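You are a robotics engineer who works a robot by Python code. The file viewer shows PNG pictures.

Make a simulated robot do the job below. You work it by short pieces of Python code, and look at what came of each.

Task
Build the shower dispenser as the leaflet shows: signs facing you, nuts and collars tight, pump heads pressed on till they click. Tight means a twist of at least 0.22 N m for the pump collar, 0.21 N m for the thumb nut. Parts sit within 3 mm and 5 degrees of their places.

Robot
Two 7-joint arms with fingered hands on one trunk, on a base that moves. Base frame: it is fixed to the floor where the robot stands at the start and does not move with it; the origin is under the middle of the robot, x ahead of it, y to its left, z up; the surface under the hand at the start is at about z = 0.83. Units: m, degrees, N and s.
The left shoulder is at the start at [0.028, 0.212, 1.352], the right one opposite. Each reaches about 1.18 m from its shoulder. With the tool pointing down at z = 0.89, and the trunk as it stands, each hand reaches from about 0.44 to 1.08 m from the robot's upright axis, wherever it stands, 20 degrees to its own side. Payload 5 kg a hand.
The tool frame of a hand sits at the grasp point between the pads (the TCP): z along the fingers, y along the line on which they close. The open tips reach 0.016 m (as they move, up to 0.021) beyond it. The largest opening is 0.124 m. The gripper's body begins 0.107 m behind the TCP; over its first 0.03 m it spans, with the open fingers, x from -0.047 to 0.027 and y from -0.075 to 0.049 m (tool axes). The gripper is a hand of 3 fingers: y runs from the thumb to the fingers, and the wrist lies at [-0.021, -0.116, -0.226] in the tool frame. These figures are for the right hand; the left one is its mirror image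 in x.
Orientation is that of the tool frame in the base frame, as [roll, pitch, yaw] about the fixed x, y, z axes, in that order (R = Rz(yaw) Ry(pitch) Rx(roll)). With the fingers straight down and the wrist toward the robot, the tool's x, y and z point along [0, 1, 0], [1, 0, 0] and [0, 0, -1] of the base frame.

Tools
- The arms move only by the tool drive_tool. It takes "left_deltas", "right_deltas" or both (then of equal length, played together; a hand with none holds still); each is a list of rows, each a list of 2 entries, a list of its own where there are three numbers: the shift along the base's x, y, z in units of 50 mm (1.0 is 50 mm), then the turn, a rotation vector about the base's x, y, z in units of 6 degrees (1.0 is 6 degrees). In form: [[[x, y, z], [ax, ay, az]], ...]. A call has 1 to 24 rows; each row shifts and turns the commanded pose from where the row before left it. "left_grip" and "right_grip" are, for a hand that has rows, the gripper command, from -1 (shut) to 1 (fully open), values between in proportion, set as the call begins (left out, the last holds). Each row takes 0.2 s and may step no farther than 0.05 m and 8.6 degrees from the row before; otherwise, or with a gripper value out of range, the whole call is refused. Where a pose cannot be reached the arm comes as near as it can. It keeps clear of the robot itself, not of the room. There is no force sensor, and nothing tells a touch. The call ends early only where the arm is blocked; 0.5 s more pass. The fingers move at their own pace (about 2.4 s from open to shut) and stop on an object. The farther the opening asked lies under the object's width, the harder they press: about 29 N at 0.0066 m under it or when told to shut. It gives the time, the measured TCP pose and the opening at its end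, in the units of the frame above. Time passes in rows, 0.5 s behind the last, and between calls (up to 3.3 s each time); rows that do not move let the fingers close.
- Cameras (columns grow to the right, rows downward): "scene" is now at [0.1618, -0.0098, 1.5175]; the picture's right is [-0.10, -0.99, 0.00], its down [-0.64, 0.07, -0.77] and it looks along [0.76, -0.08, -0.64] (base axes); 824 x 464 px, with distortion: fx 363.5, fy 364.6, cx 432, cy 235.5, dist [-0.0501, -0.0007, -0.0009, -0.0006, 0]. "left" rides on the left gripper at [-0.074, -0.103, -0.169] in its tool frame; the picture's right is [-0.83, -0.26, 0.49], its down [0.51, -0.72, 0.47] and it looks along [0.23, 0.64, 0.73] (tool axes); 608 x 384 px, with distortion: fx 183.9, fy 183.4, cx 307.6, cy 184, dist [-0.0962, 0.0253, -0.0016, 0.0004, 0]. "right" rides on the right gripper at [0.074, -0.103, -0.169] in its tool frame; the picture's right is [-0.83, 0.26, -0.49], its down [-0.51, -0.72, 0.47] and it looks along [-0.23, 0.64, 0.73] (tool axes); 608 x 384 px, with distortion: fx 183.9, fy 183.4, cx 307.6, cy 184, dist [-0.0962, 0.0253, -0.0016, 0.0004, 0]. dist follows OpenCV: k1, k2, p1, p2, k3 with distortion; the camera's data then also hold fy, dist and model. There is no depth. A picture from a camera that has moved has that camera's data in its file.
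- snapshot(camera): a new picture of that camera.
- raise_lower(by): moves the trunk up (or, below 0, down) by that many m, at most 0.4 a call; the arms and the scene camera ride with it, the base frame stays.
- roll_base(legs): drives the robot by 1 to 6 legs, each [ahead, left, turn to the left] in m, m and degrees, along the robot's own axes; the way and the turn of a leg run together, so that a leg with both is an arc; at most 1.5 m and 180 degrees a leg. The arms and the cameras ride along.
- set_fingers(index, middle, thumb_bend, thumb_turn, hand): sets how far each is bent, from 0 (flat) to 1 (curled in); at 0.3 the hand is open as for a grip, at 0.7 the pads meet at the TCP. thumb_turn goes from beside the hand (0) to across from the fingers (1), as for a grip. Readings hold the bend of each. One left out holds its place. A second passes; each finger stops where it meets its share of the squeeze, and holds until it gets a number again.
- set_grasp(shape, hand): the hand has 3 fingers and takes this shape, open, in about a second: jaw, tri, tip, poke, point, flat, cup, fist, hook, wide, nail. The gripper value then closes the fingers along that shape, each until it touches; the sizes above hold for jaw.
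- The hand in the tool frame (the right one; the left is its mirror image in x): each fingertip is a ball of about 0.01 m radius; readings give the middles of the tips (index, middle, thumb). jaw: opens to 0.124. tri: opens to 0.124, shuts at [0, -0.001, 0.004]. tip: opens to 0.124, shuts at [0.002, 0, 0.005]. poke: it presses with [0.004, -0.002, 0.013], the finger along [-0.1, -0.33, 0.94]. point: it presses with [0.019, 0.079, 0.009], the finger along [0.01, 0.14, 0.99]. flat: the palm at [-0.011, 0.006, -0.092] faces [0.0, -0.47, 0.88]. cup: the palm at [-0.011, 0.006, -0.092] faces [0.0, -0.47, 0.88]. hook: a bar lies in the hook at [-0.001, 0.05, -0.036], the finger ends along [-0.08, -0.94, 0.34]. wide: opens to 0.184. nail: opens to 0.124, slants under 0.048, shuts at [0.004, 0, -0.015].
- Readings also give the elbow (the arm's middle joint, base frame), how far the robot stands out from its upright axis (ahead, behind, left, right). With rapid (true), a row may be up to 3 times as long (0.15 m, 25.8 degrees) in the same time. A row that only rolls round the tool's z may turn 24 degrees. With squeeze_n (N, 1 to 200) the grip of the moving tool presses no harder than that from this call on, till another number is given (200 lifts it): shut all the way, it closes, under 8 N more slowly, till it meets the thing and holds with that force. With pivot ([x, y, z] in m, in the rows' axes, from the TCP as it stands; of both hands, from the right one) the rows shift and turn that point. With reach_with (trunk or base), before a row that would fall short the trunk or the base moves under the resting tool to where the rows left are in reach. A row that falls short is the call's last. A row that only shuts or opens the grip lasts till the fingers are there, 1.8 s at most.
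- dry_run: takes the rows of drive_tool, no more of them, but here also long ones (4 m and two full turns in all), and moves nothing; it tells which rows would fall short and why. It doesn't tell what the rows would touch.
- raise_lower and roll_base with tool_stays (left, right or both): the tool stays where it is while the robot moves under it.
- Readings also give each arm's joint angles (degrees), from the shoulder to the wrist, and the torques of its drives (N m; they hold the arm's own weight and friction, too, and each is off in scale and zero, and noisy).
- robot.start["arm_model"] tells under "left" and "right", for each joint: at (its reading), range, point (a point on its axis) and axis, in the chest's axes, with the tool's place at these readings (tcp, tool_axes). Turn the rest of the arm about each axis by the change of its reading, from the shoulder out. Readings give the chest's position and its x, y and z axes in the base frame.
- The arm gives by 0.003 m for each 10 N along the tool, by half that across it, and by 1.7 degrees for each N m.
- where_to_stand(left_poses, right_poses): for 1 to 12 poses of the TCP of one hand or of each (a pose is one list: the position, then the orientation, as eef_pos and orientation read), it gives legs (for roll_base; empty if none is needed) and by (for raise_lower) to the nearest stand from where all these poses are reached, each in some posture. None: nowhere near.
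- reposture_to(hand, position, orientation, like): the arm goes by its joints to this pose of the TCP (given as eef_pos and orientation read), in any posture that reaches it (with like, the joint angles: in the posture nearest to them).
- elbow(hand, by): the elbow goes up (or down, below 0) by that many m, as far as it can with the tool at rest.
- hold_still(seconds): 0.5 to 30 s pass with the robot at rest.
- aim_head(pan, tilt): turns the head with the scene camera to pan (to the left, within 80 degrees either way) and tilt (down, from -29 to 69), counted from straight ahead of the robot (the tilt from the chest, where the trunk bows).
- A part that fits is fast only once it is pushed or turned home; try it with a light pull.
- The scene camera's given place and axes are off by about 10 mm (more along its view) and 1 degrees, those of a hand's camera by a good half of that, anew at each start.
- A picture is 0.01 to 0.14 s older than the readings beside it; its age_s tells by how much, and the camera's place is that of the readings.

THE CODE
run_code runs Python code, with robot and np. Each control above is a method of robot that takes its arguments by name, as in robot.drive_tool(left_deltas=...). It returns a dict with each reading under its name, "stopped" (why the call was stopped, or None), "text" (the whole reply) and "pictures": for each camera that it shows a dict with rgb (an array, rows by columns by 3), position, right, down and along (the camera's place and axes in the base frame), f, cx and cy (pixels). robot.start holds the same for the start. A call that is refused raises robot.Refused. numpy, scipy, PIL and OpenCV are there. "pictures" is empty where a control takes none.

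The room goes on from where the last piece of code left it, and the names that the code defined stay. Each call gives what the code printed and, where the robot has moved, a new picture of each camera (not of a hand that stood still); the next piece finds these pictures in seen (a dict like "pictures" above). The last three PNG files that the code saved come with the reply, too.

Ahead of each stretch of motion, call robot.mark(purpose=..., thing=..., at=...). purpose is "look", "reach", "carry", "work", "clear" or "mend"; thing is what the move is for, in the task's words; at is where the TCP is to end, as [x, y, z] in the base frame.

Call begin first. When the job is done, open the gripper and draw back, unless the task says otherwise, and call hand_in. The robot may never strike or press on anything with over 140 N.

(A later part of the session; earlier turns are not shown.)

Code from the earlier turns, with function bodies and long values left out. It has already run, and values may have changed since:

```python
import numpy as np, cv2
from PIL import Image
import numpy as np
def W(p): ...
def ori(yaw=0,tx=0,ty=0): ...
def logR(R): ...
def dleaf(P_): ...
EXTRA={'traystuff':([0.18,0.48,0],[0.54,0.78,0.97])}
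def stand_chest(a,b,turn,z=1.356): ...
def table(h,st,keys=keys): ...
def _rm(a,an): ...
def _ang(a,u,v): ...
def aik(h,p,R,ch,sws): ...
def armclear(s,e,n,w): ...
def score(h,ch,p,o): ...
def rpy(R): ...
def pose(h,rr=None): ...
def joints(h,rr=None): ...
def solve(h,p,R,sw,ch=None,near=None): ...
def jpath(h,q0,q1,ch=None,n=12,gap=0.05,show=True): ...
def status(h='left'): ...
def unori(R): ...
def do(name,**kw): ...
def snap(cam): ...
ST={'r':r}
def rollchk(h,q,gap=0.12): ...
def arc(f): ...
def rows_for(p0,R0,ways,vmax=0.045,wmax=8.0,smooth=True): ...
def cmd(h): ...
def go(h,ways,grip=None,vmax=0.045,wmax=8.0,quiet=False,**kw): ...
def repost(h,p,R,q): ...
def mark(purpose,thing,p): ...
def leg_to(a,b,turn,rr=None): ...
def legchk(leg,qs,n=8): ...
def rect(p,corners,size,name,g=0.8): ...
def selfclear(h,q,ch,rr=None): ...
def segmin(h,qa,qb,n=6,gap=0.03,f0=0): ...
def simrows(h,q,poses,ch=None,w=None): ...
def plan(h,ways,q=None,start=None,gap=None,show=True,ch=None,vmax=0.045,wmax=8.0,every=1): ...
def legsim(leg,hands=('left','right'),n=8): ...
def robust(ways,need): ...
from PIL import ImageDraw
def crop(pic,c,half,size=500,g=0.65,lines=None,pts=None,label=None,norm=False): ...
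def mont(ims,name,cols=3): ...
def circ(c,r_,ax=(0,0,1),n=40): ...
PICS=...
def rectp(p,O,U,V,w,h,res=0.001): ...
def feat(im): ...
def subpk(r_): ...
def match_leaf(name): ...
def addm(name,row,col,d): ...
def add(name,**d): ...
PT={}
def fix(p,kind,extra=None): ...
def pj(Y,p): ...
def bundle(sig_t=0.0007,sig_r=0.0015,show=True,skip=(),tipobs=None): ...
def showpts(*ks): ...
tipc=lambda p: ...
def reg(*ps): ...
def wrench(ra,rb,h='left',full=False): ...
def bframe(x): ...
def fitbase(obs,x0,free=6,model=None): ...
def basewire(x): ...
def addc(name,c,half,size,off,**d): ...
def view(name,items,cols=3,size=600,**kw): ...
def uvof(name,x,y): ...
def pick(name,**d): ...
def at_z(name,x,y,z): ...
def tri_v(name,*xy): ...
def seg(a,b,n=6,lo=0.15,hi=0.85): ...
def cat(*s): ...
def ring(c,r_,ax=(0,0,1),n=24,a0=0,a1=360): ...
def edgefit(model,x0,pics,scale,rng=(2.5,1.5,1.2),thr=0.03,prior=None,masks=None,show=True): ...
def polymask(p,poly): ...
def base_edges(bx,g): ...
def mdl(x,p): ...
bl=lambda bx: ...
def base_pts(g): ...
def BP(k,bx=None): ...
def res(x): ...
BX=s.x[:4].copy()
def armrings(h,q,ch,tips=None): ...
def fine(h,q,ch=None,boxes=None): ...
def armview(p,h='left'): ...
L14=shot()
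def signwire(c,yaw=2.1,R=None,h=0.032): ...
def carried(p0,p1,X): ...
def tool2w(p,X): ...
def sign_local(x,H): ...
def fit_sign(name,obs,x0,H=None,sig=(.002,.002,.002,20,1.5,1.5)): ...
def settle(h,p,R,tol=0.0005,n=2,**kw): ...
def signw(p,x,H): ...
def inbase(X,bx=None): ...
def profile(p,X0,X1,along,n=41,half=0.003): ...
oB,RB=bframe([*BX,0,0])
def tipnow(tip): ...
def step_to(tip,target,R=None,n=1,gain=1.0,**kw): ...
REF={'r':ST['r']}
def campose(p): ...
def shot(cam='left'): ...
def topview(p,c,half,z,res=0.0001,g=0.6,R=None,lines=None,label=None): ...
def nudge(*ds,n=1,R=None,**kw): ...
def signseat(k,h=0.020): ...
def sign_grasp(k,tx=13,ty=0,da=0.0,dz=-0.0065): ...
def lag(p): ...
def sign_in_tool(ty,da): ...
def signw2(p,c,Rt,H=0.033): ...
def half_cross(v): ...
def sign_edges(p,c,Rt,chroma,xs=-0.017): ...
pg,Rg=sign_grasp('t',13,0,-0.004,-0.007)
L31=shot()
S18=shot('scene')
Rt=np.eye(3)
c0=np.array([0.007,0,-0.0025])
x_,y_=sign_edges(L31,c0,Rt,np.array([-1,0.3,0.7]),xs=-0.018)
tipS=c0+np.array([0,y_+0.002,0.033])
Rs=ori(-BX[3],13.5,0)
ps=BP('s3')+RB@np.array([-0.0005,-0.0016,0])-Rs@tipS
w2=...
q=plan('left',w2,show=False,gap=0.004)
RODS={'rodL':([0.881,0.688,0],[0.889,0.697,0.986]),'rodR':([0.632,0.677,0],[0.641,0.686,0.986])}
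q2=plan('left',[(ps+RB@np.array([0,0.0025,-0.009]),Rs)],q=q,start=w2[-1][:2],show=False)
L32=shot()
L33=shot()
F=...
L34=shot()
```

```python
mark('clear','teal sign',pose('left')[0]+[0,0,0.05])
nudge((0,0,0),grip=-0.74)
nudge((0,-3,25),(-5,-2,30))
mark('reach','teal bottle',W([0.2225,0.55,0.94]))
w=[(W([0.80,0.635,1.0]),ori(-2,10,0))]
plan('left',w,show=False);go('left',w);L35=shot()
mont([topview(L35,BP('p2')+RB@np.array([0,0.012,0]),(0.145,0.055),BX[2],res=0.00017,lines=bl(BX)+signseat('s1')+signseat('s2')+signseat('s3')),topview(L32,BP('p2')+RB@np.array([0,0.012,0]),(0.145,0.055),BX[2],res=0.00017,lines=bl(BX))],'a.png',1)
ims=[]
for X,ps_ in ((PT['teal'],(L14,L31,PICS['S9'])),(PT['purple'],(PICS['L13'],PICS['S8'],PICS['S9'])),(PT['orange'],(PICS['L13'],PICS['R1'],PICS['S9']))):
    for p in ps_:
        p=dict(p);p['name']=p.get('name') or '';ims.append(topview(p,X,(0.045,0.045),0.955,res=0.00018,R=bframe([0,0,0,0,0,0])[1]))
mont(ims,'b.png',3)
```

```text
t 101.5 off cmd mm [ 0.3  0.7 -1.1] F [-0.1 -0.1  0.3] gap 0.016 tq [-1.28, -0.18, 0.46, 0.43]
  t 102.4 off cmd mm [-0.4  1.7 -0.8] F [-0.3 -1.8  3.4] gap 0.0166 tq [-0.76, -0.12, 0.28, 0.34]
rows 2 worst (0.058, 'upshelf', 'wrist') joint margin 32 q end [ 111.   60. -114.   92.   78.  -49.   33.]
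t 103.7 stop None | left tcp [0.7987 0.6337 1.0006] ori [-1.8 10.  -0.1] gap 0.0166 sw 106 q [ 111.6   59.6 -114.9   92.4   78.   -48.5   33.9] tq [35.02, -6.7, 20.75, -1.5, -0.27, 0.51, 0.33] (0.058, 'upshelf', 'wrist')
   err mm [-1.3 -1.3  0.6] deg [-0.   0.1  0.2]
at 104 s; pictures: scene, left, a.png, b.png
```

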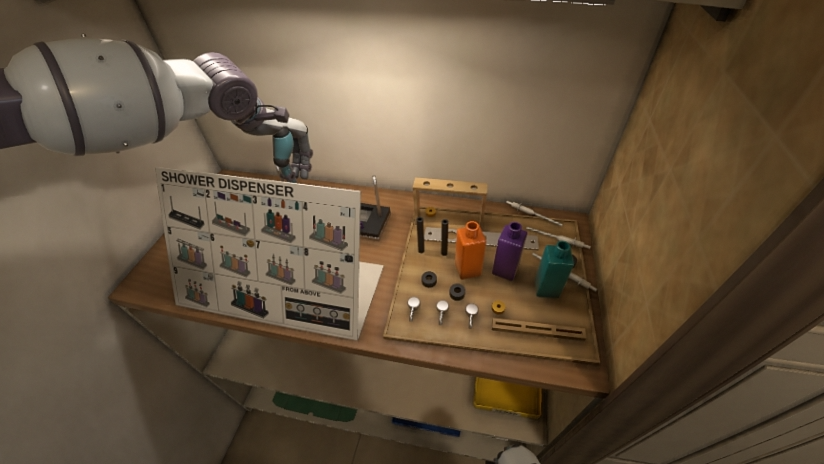

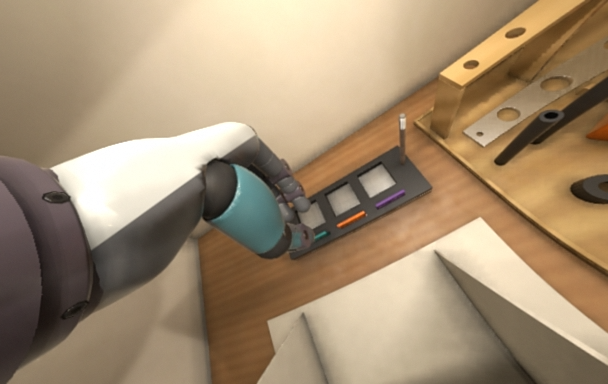

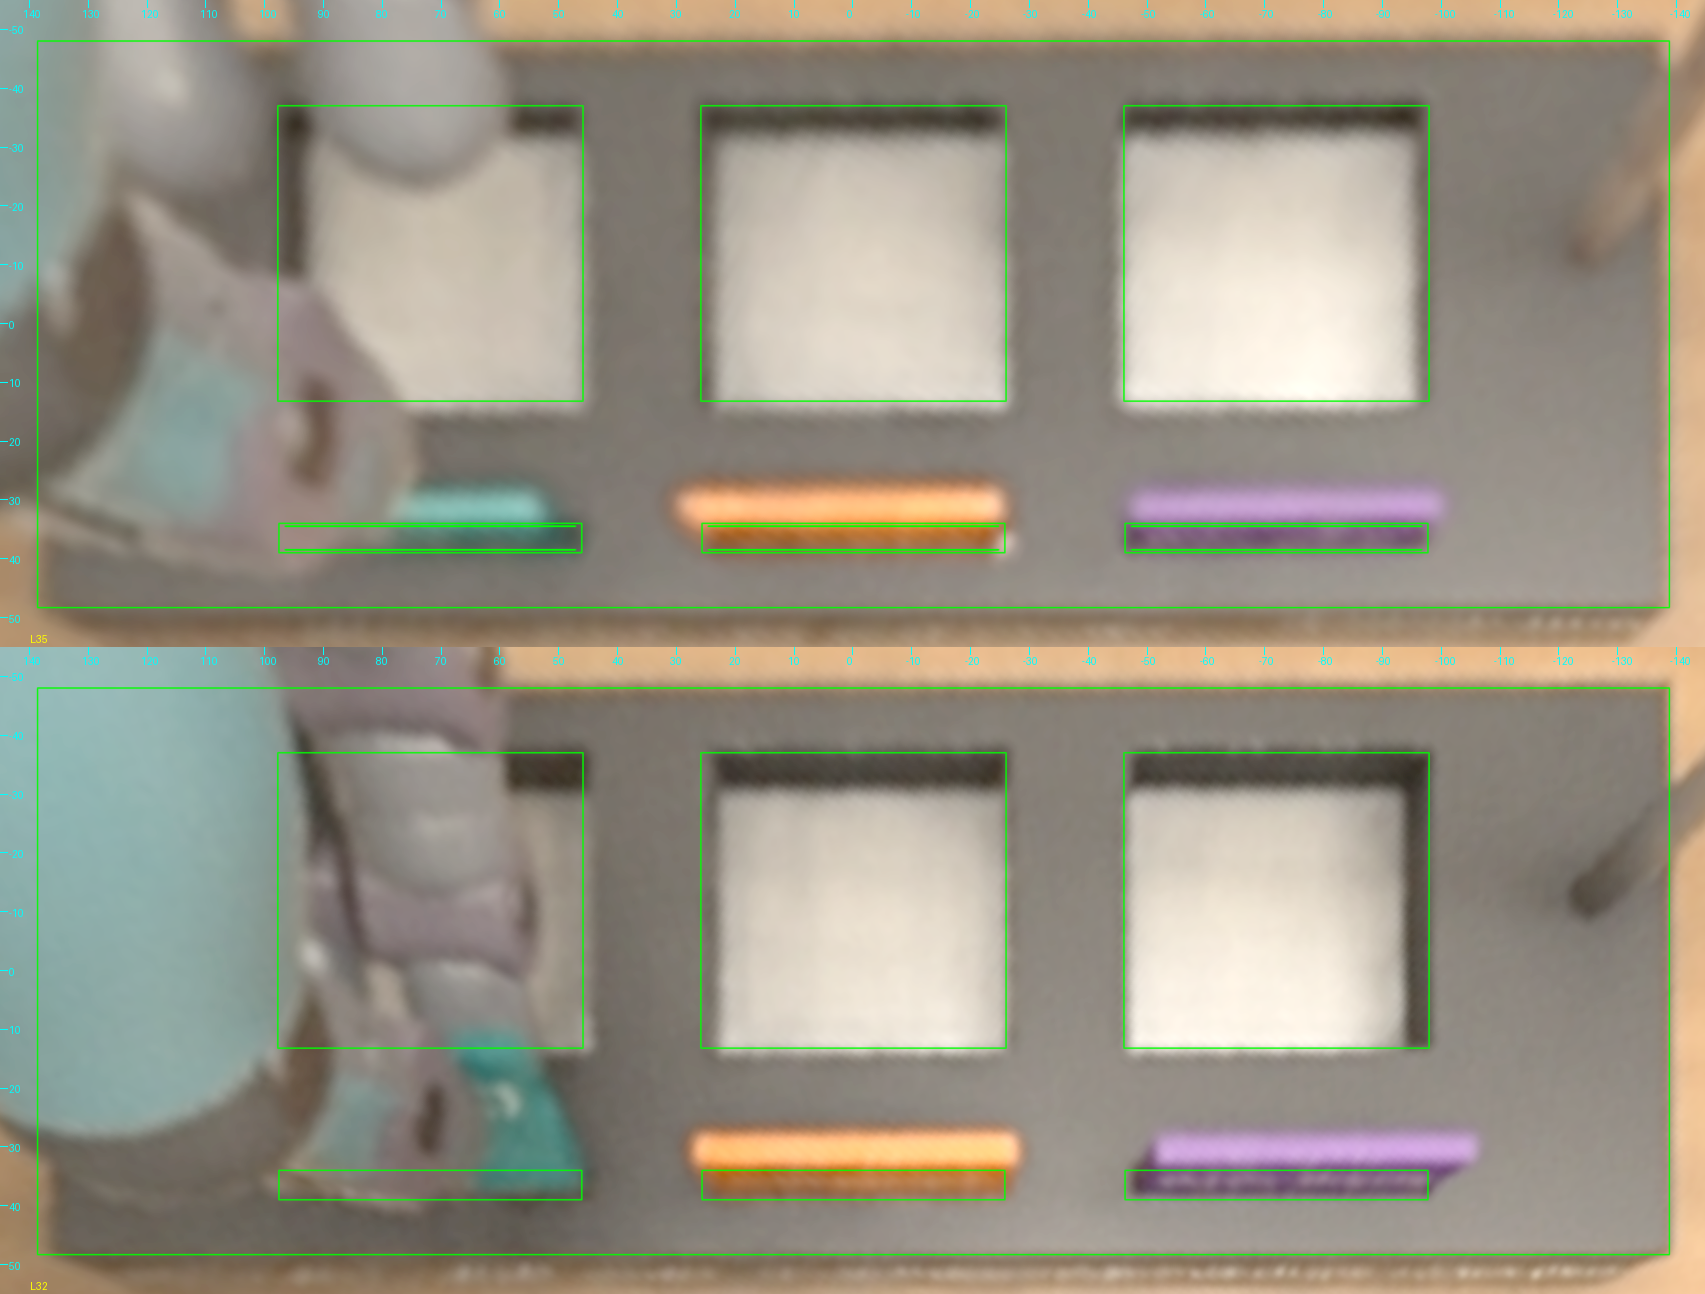

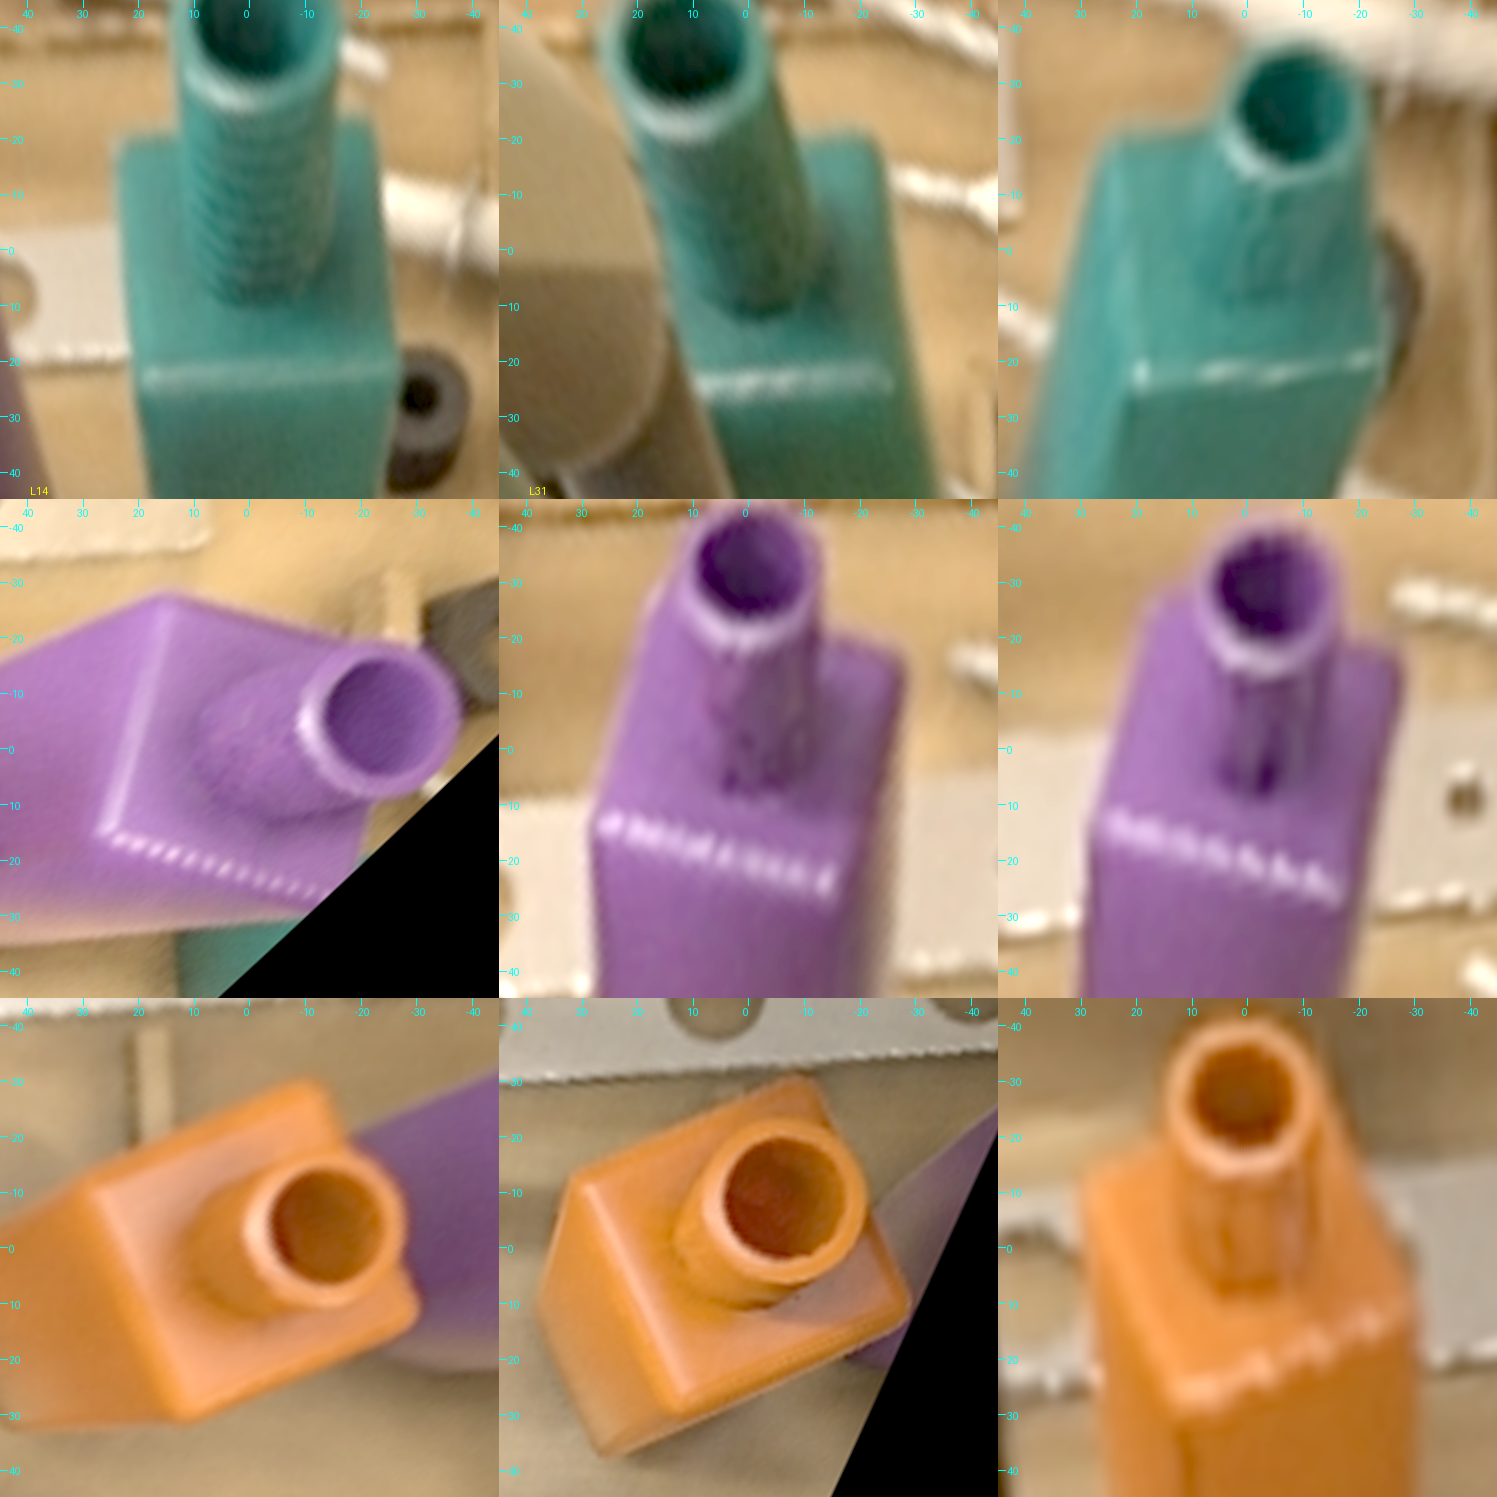

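```python
BOTP={'teal':([0.2213,0.5496],3.5),'purple':([0.3144,0.5836],-15),'orange':([0.3988,0.5694],23.5)}
ZT=0.839
def bottle_grasp(k,ty=0):
    (a,b),yw=BOTP[k];R=ori(yw,0,ty);return W([a,b,0.942])-R@np.array([0.003,0,0.004]),R
def bottlewire(c,R):
    "c: centre of the underside; R: x,y across, z down"
    f=lambda h:np.array([c+R@np.array([x,y,-h]) for x,y in ((.024,.024),(-.024,.024),(-.024,-.024),(.024,-.024),(.024,.024))]);a,b=f(0),f(0.117)
    return [a,b]+[np.array([a[i],b[i]]) for i in range(4)]+[circ(c-R[:,2]*0.144,0.0115,R[:,2])]
EXTRA.clear();EXTRA.update(bottles=([0.19,0.525,0],[0.43,0.61,0.985]),rack=([0.38,0.68,0],[0.545,0.73,0.965]))
pg,Rg=bottle_grasp('orange')
w=[(W([0.62,0.615,1.035]),ori(3,5,0)),(W([0.48,0.58,1.04]),ori(16,0,0)),(pg+[0,0,0.07],Rg)]
q=plan('left',w,every=3,gap=0.06);q=plan('left',[(pg,Rg)],q=q,start=w[-1],show=False)
Rb=ori(-BX[3],0,0);pb=BP('p2')+[0,0,0.942-ZT]-Rb@np.array([0.003,0,0.004])
w2=[(pg+[0,0,0.13],Rg),(W([0.52,0.595,1.072]),ori(8,0,0)),(W([0.66,0.615,1.06]),Rb),(pb+W([-0.01,-0.05,0.06]),Rb),(pb+[0,0,0.035],Rb),(pb-[0,0,0.011],Rb)]
q=plan('left',w2,q=q,start=(pg,Rg),every=2,gap=0.048);print(fine('left',q))
mark('reach','orange bottle',pg)
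go('left',w,grip=0.0);L36=shot();print(lag(L36))
view('a',[(L36,(315,225),(70,56),dict(lines=bottlewire(W([*BOTP['orange'][0],ZT]),Rg),pts=tipc(L36))),(L36,(315,225),(70,56))],2,880)
```

```text
0 [0.764 0.631 1.007] elb [0.98 0.18 1.38] sw 106 lim j3 32 (0.055, 'upshelf', 'wrist') self 0.35
3 [0.656 0.619 1.028] elb [0.96 0.21 1.39] sw 105 lim j3 33 (0.047, 'leaflet', 'hand') self 0.34
6 [0.55  0.597 1.038] elb [0.91 0.26 1.4 ] sw 105 lim j4 31 (0.041, 'leaflet', 'hand') self 0.33
9 [0.438 0.575 1.028] elb [0.82 0.34 1.39] sw 104 lim j4 31 (0.09, 'upshelf', 'fore') self 0.30
10 [0.396 0.571 1.016] elb [0.78 0.36 1.38] sw 104 lim j6 30 (0.088, 'upshelf', 'fore') self 0.29
rows 11 worst (0.034, 'leaflet', 'hand') joint margin 29 q end [ 108.   26. -109.  111.   52.  -85.  112.]
rows 2 worst (0.093, 'leaflet', 'fore') joint margin 32 q end [ 103.   24. -112.  108.   46.  -82.  115.]
0 [0.396 0.571 0.989] elb [0.78 0.36 1.36] sw 104 lim j6 31 (0.097, 'upshelf', 'fore') self 0.29
2 [0.396 0.571 1.076] elb [0.79 0.35 1.41] sw 104 lim j6 28 (0.079, 'upshelf', 'fore') self 0.29
4 [0.479 0.587 1.073] elb [0.87 0.3  1.41] sw 104 lim j4 29 (0.074, 'upshelf', 'wrist') self 0.31
6 [0.555 0.6   1.069] elb [0.93 0.25 1.4 ] sw 103 lim j4 30 (0.048, 'leaflet', 'tip') self 0.33
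8 [0.625 0.61  1.063] elb [0.96 0.2  1.4 ] sw 103 lim j4 32 (0.043, 'leaflet', 'hand') self 0.34
10 [0.689 0.622 1.048] elb [0.98 0.17 1.39] sw 104 lim j3 33 (0.046, 'leaflet', 'hand') self 0.35
12 [0.748 0.637 1.024] elb [0.99 0.16 1.38] sw 105 lim j3 32 (0.056, 'leaflet', 'hand') self 0.36
14 [0.758 0.687 0.999] elb [0.97 0.2  1.37] sw 107 lim j3 32 (0.065, 'back', 'tip') self 0.35
16 [0.758 0.687 0.953] elb [0.96 0.21 1.35] sw 109 lim j3 31 (0.05, 'leaflet', 'wrist') self 0.35
rows 17 worst (0.041, 'leaflet', 'hand') joint margin 28 q end [ 106.   55. -116.   90.   63.  -37.   47.]
[(0.048, 'leaflet', 'drum'), (0.07, 'back', 'hand'), (0.096, 'upshelf', 'fore')]
t 107.1 stop None | left tcp [0.3974 0.5697 1.0161] ori [23.5 -0.1 -0. ] gap 0.0599 sw 103 q [ 107.6   26.1 -108.7  111.4   51.6  -85.3  112.3] tq [39.87, -2.37, 19.49, 1.14, -1.43, -0.7, 0.39] (0.089, 'upshelf', 'fore')
   err mm [ 1.3 -0.9  0.1] deg [-0.09  0.04  0.  ]
[ 1.  -1.1  0. ]
at 107 s; pictures: scene, left, a.png
```

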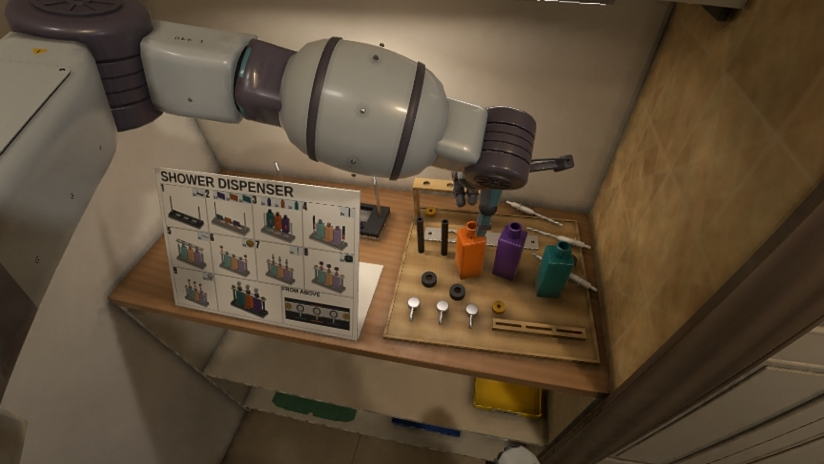

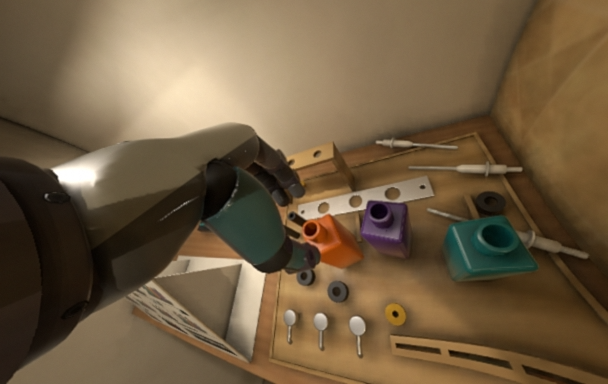

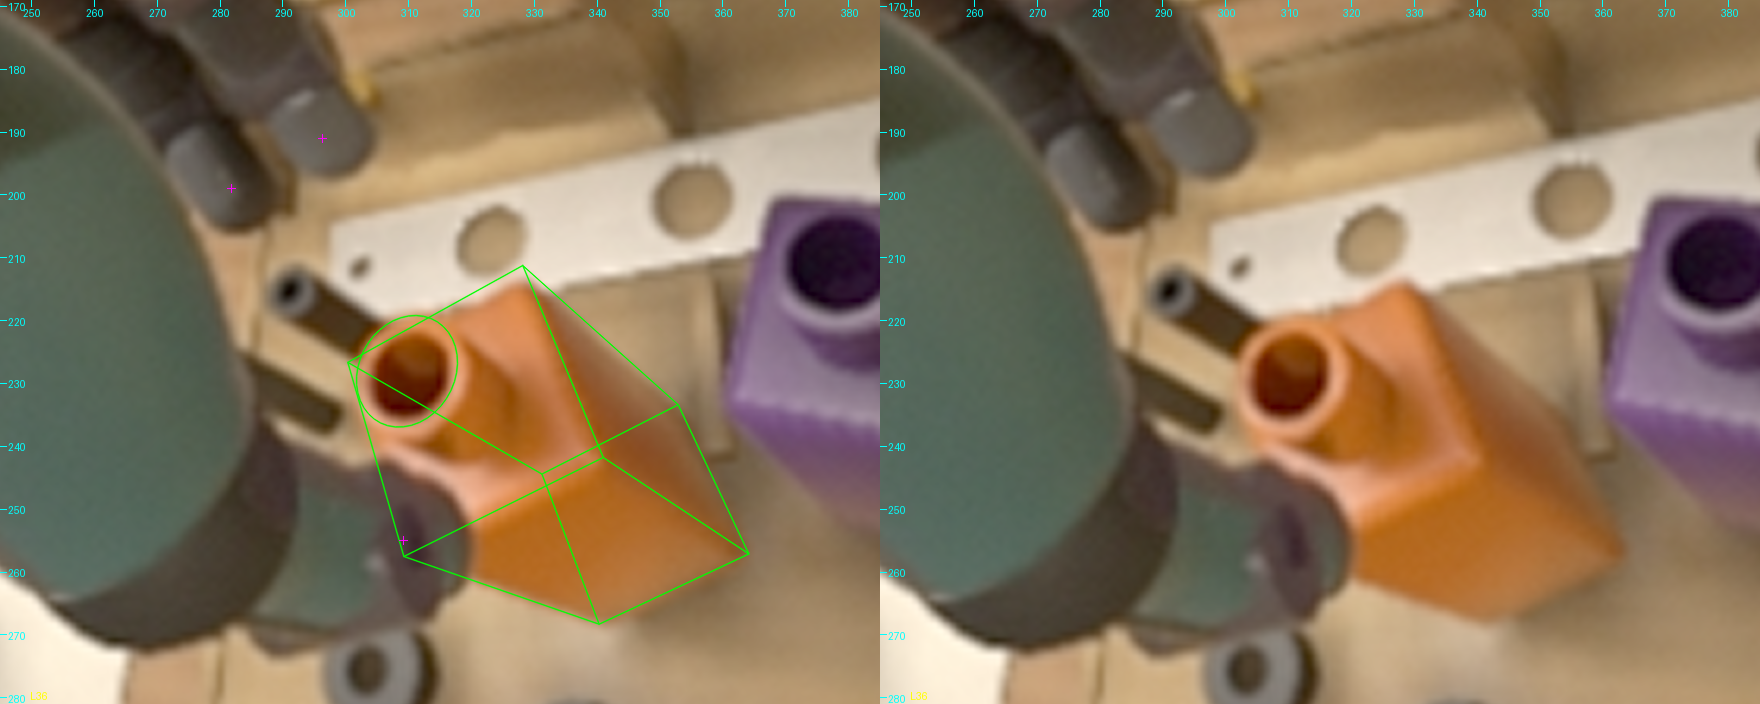

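```python
pg=pg+W([-0.0005,0,0])
go('left',[(pg+[0,0,0.02],Rg,2),(pg,Rg,2)],quiet=True);REF['r']=ST['r']
go('left',[(pg,Rg,1)],grip=-1,squeeze_n=16);print(ST['r']['left_fingertips'],wrench(REF['r'],ST['r']));L37=shot()
mark('carry','orange bottle',pb)
go('left',[(pg+[0,0,0.02],Rg,2),(pg+[0,0,0.128],Rg,4)]);print(ST['r']['left_fingertips'],wrench(REF['r'],ST['r']));L38=shot();S19=shot('scene')
cB=np.array([0.003,0,0.107])
bw=lambda p,c=None,Rt=np.eye(3):bottlewire(tool2w(p,cB if c is None else c),p['pose'][1]@Rt)
view('a',[(L37,(320,220),(55,48),dict(lines=bw(L37))),(L38,(320,220),(55,48),dict(lines=bw(L38))),(S19,tool2w(L38,[0,0,0.04]),(55,48),dict(lines=bw(L38)))],3,620)
```

```text
t 110.6 stop None | left tcp [0.3966 0.5681 0.945 ] ori [23.5 -0.1 -0. ] gap 0.0444 sw 104 q [ 102.7   24.8 -112.1  108.8   46.   -82.5  114.9] tq [40.33, -3.28, 19.6, 1.75, -1.25, -0.82, 0.4] (0.092, 'leaflet', 'fore')
   err mm [ 1.1 -2.5 -1. ] deg [-0.09  0.04  0.  ]
[[-0.0098, 0.0305, 0.0054], [0.0146, 0.0318, 0.0046], [-0.0002, -0.0322, 0.0041]] [ 0.1 -0.2  0.3]
t 112.3 stop None | left tcp [0.3969 0.5689 1.0735] ori [23.5 -0.1  0.1] gap 0.045 sw 103 q [ 111.9   27.  -105.9  113.    56.5  -87.4  110.2] tq [40.4, -3.08, 20.61, -1.38, -1.43, -0.76, 0.38] (0.08, 'upshelf', 'fore')
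   err mm [ 1.4 -1.7 -0.5] deg [-0.13 -0.05  0.  ]
[[-0.0098, 0.0305, 0.0054], [0.0146, 0.0318, 0.0046], [-0.0003, -0.0346, 0.0036]] [ 0.3  2.9 -1.8]
at 112 s; pictures: scene, left, a.png
```

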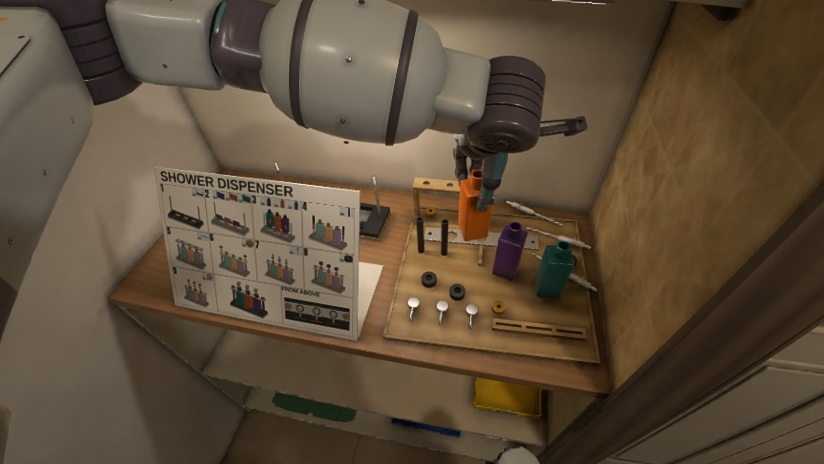

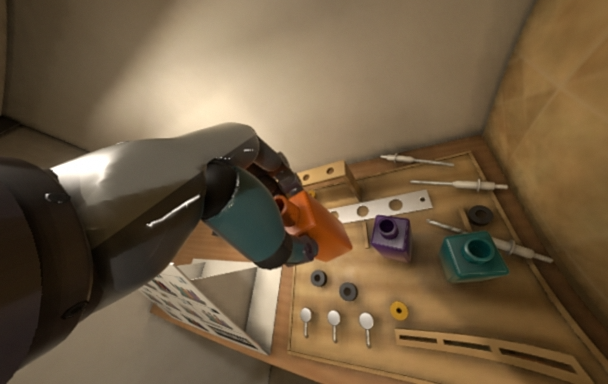

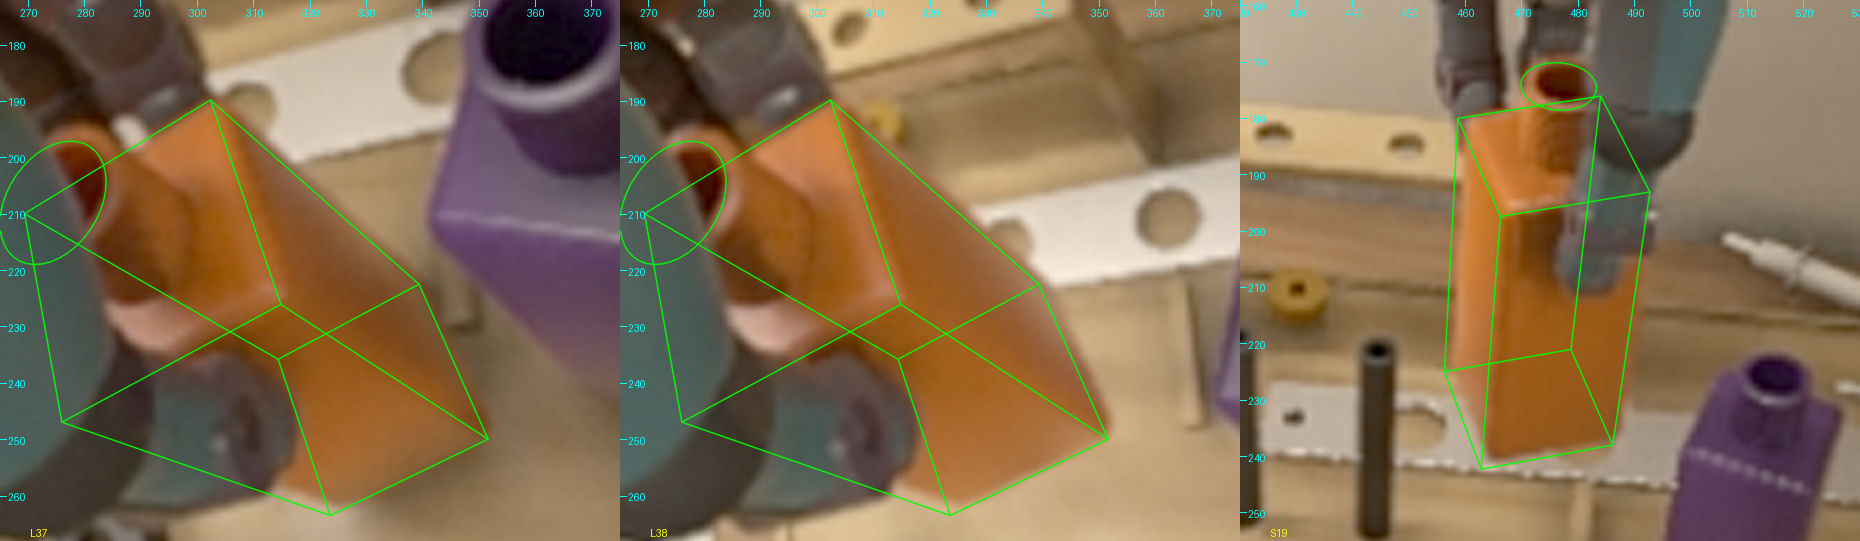

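```python
def in_tool_top(p,c,half=0.04,res=0.00013,lines=None):
    A=p['pose'][1];R=np.stack([A[:,0],-A[:,1],-A[:,2]],1);X=tool2w(p,c);w=int(2*half/res);O=X+R@np.array([half,-half,0])
    im=rectp(p,O,-R[:,0],R[:,1],w,w,res).astype(np.float32);im=(255*np.clip(im/np.percentile(im,99.7),0,1)**0.6).astype(np.uint8)
    for L in lines or []:
        q=(np.array(L)-O)@R;cv2.polylines(im,[np.round(np.c_[-q[:,0],q[:,1]]/res*16).astype(np.int32)],False,(0,255,0),1,cv2.LINE_AA,4)
    I=Image.fromarray(im);D=ImageDraw.Draw(I);st=0.005 if half<0.035 else 0.01
    for k in range(-20,21):
        u=(half-k*st)/res
        if 0<u<w:D.line([(u,0),(u,7)],fill=(0,255,255));D.text((u-6,8),'%d'%round(k*st*1000),fill=(0,255,255));D.line([(0,u),(7,u)],fill=(0,255,255));D.text((9,u-5),'%d'%round(k*st*1000),fill=(0,255,255))
    D.text((30,w-14),p['name']+' tool x,y',fill=(255,255,0));return np.array(I)
cB=np.array([0.0018,0.0015,0.106]);i1=in_tool_top(L38,cB,lines=bw(L38)[:1])
def carry_bottle(k,Rb,via):
    pb=BP(k)+RB@np.array([-0.0005,-0.0003,0])-Rb@cB
    w2=via+[(W([0.66,0.615,1.06]),Rb),(pb+W([-0.005,-0.055,0.075]),Rb),(pb+W([0,-0.005,0.034]),Rb),(pb+[0,0,0.003],Rb,3)]
    q=plan('left',w2,show=False,gap=0.048);go('left',w2);REF['r']=ST['r'];p=shot();print(lag(p));return p
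L39=carry_bottle('p2',Rb,[(W([0.52,0.595,1.072]),ori(8,0,0))])
mont([i1,topview(L39,BP('p2'),(0.045,0.045),BX[2],lines=bl(BX))],'a.png',2)
```

```text
rows 15 worst (0.041, 'leaflet', 'hand') joint margin 29 q end [ 107.   55. -115.   91.   64.  -38.   47.]
t 115.8 stop None | left tcp [0.7593 0.6849 0.9658] ori [-2.4 -0.2 -0.1] gap 0.0445 sw 108 q [ 107.9   55.6 -115.4   91.6   63.2  -38.1   47.4] tq [37.24, -4.22, 20.6, -0.53, -0.65, 0.56, 0.44] (0.055, 'leaflet', 'cam')
   err mm [ 0.6 -0.8 -0.1] deg [-0.2   0.09  0.16]
[ 0.3 -0.7 -0.5]
at 116 s; pictures: scene, left, a.png
```

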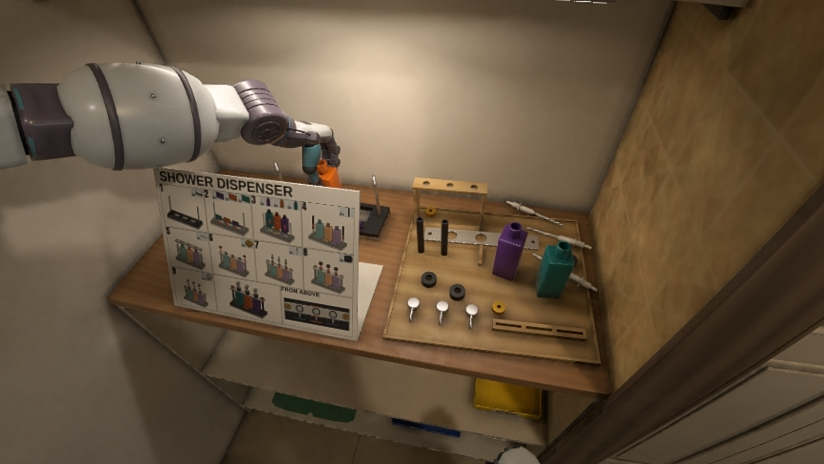

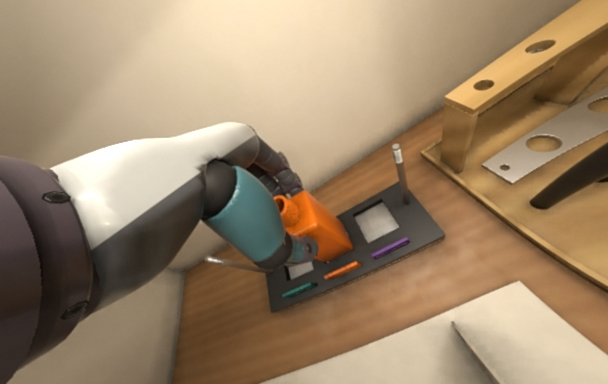

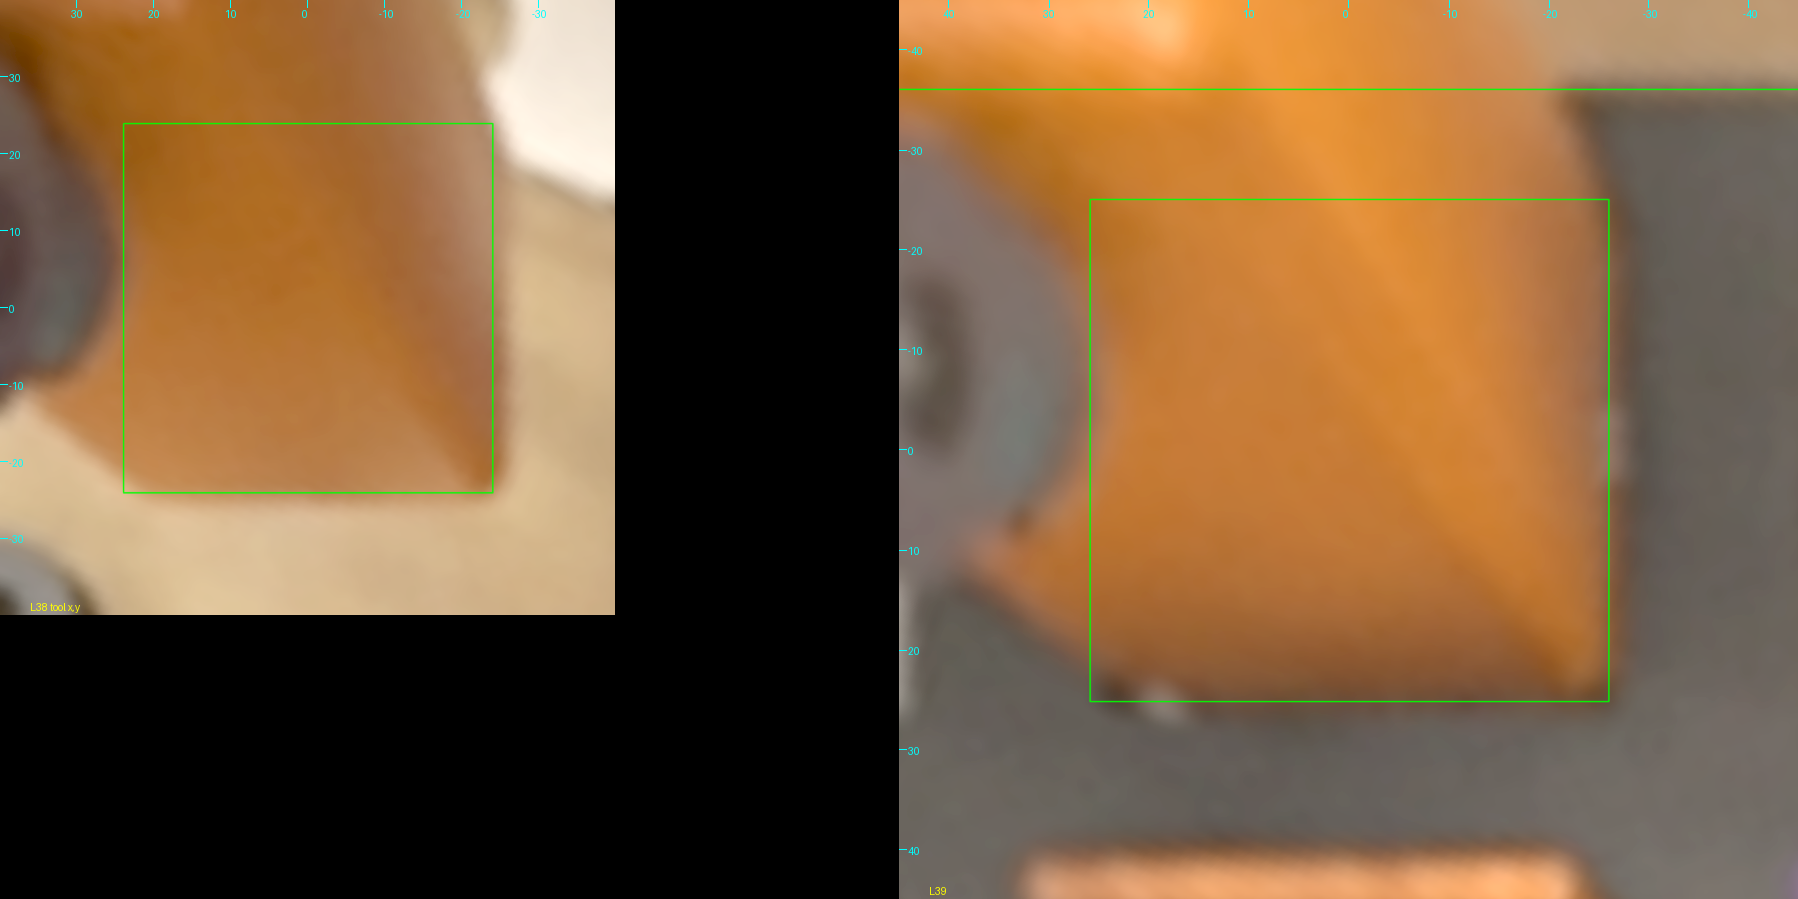

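```python
cB=cB+np.array([-0.002,-0.001,0])
nudge((2,-0.8,-0.5),(0,0,-7,2));F=wrench(REF['r'],ST['r']);L40=shot()
if F[2]>-2.5: nudge((0,0,-7,2));F=wrench(REF['r'],ST['r'])
L41=shot();print('bottom depth',tool2w(L41,cB)[2]-BX[2])
mont([topview(p,BP('p2')+RB@np.array([-0.03,0,0]),(0.075,0.045),BX[2],res=0.00017,lines=bl(BX)) for p in (L40,L41)],'a.png',2)
```

```text
t 116.8 off cmd mm [ 1.3  0.  -1.2] F [ 0.2 -2.3  2. ] gap 0.0447 tq [-0.01, -0.58, 0.36, 0.47]
  t 117.5 off cmd mm [ 0.2  0.9 -0.2] F [ 0.4 -2.4  2.2] gap 0.0447 tq [-0.35, -0.43, 0.43, 0.28]
bottom depth -0.012367790714053362
at 118 s; pictures: scene, left, a.png
```

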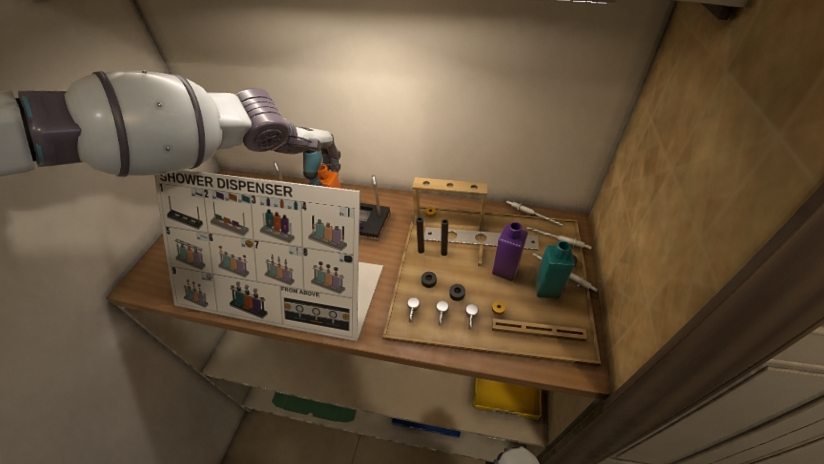

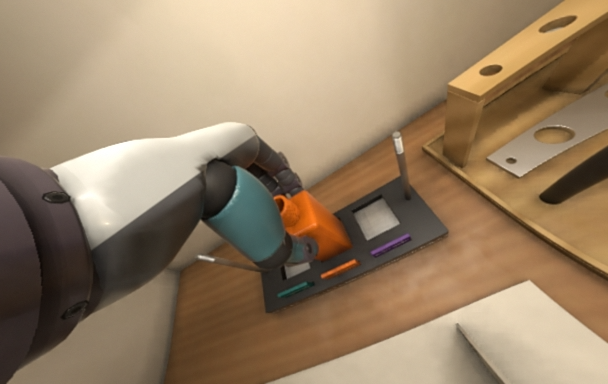

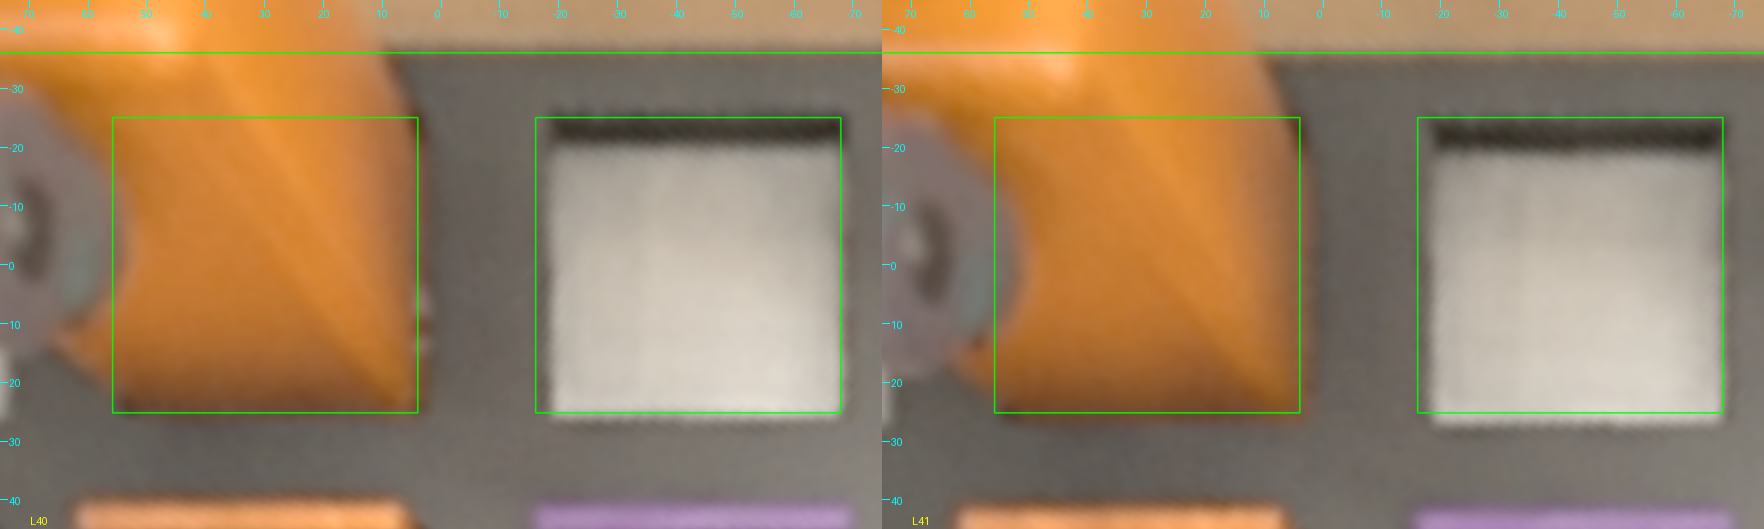

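```python
REF['r']=ST['r'];nudge((0,0,-3,2));print('depth',(pose('left')[0]+pose('left')[1]@cB)[2]-BX[2])
mark('clear','orange bottle',pose('left')[0]+[0,0,0.07])
nudge((0,0,0),grip=0.0)
p,R=cmd('left');pg,Rg=bottle_grasp('purple')
w=[(p+[0,0,0.065],R)];go('left',w,quiet=True);L42=shot()
w=[(W([0.70,0.635,1.04]),Rb),(W([0.58,0.605,1.045]),ori(-5,0,0)),(W([0.40,0.585,1.035]),ori(-12,0,0)),(pg+[0,0,0.068],Rg)]
q=plan('left',w,show=False,gap=0.06)
mark('reach','purple bottle',pg)
go('left',w);L43=shot();print(lag(L43))
view('a',[(L42,(315,225),(70,56),dict(lines=bottlewire(BP('p2')-[0,0,0.013],Rb))),(L43,(315,225),(70,56),dict(lines=bottlewire(W([*BOTP['purple'][0],ZT]),Rg),pts=tipc(L43)))],2,880)
```

```text
t 118.3 off cmd mm [-0.9  1.1  2.9] F [ 0.2 -0.1 -4.6] gap 0.0448 tq [-0.55, -0.23, -0.1, 0.29]
depth -0.011645992041836806
  t 119.7 off cmd mm [1.3 0.1 0.7] F [-0.1  1.6 -1.5] gap 0.0617 tq [-0.62, -0.56, 0.51, 0.33]
rows 13 worst (0.029, 'leaflet', 'hand') joint margin 31 q end [ 107.   25. -108.  108.   50.  -61.   80.]
t 123.7 stop None | left tcp [0.3124 0.5806 1.0134] ori [-14.8   0.2  -0.3] gap 0.0617 sw 104 q [ 107.5   24.5 -108.6  108.1   50.1  -61.6   80.3] tq [40.66, -1.21, 20.78, -0.1, -1.19, -0.01, 0.38] (0.077, 'upshelf', 'fore')
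   err mm [ 0.9 -2.2 -0.6] deg [0.12 0.34 0.2 ]
[-0.4 -3.4  0. ]
at 124 s; pictures: scene, left, a.png
```

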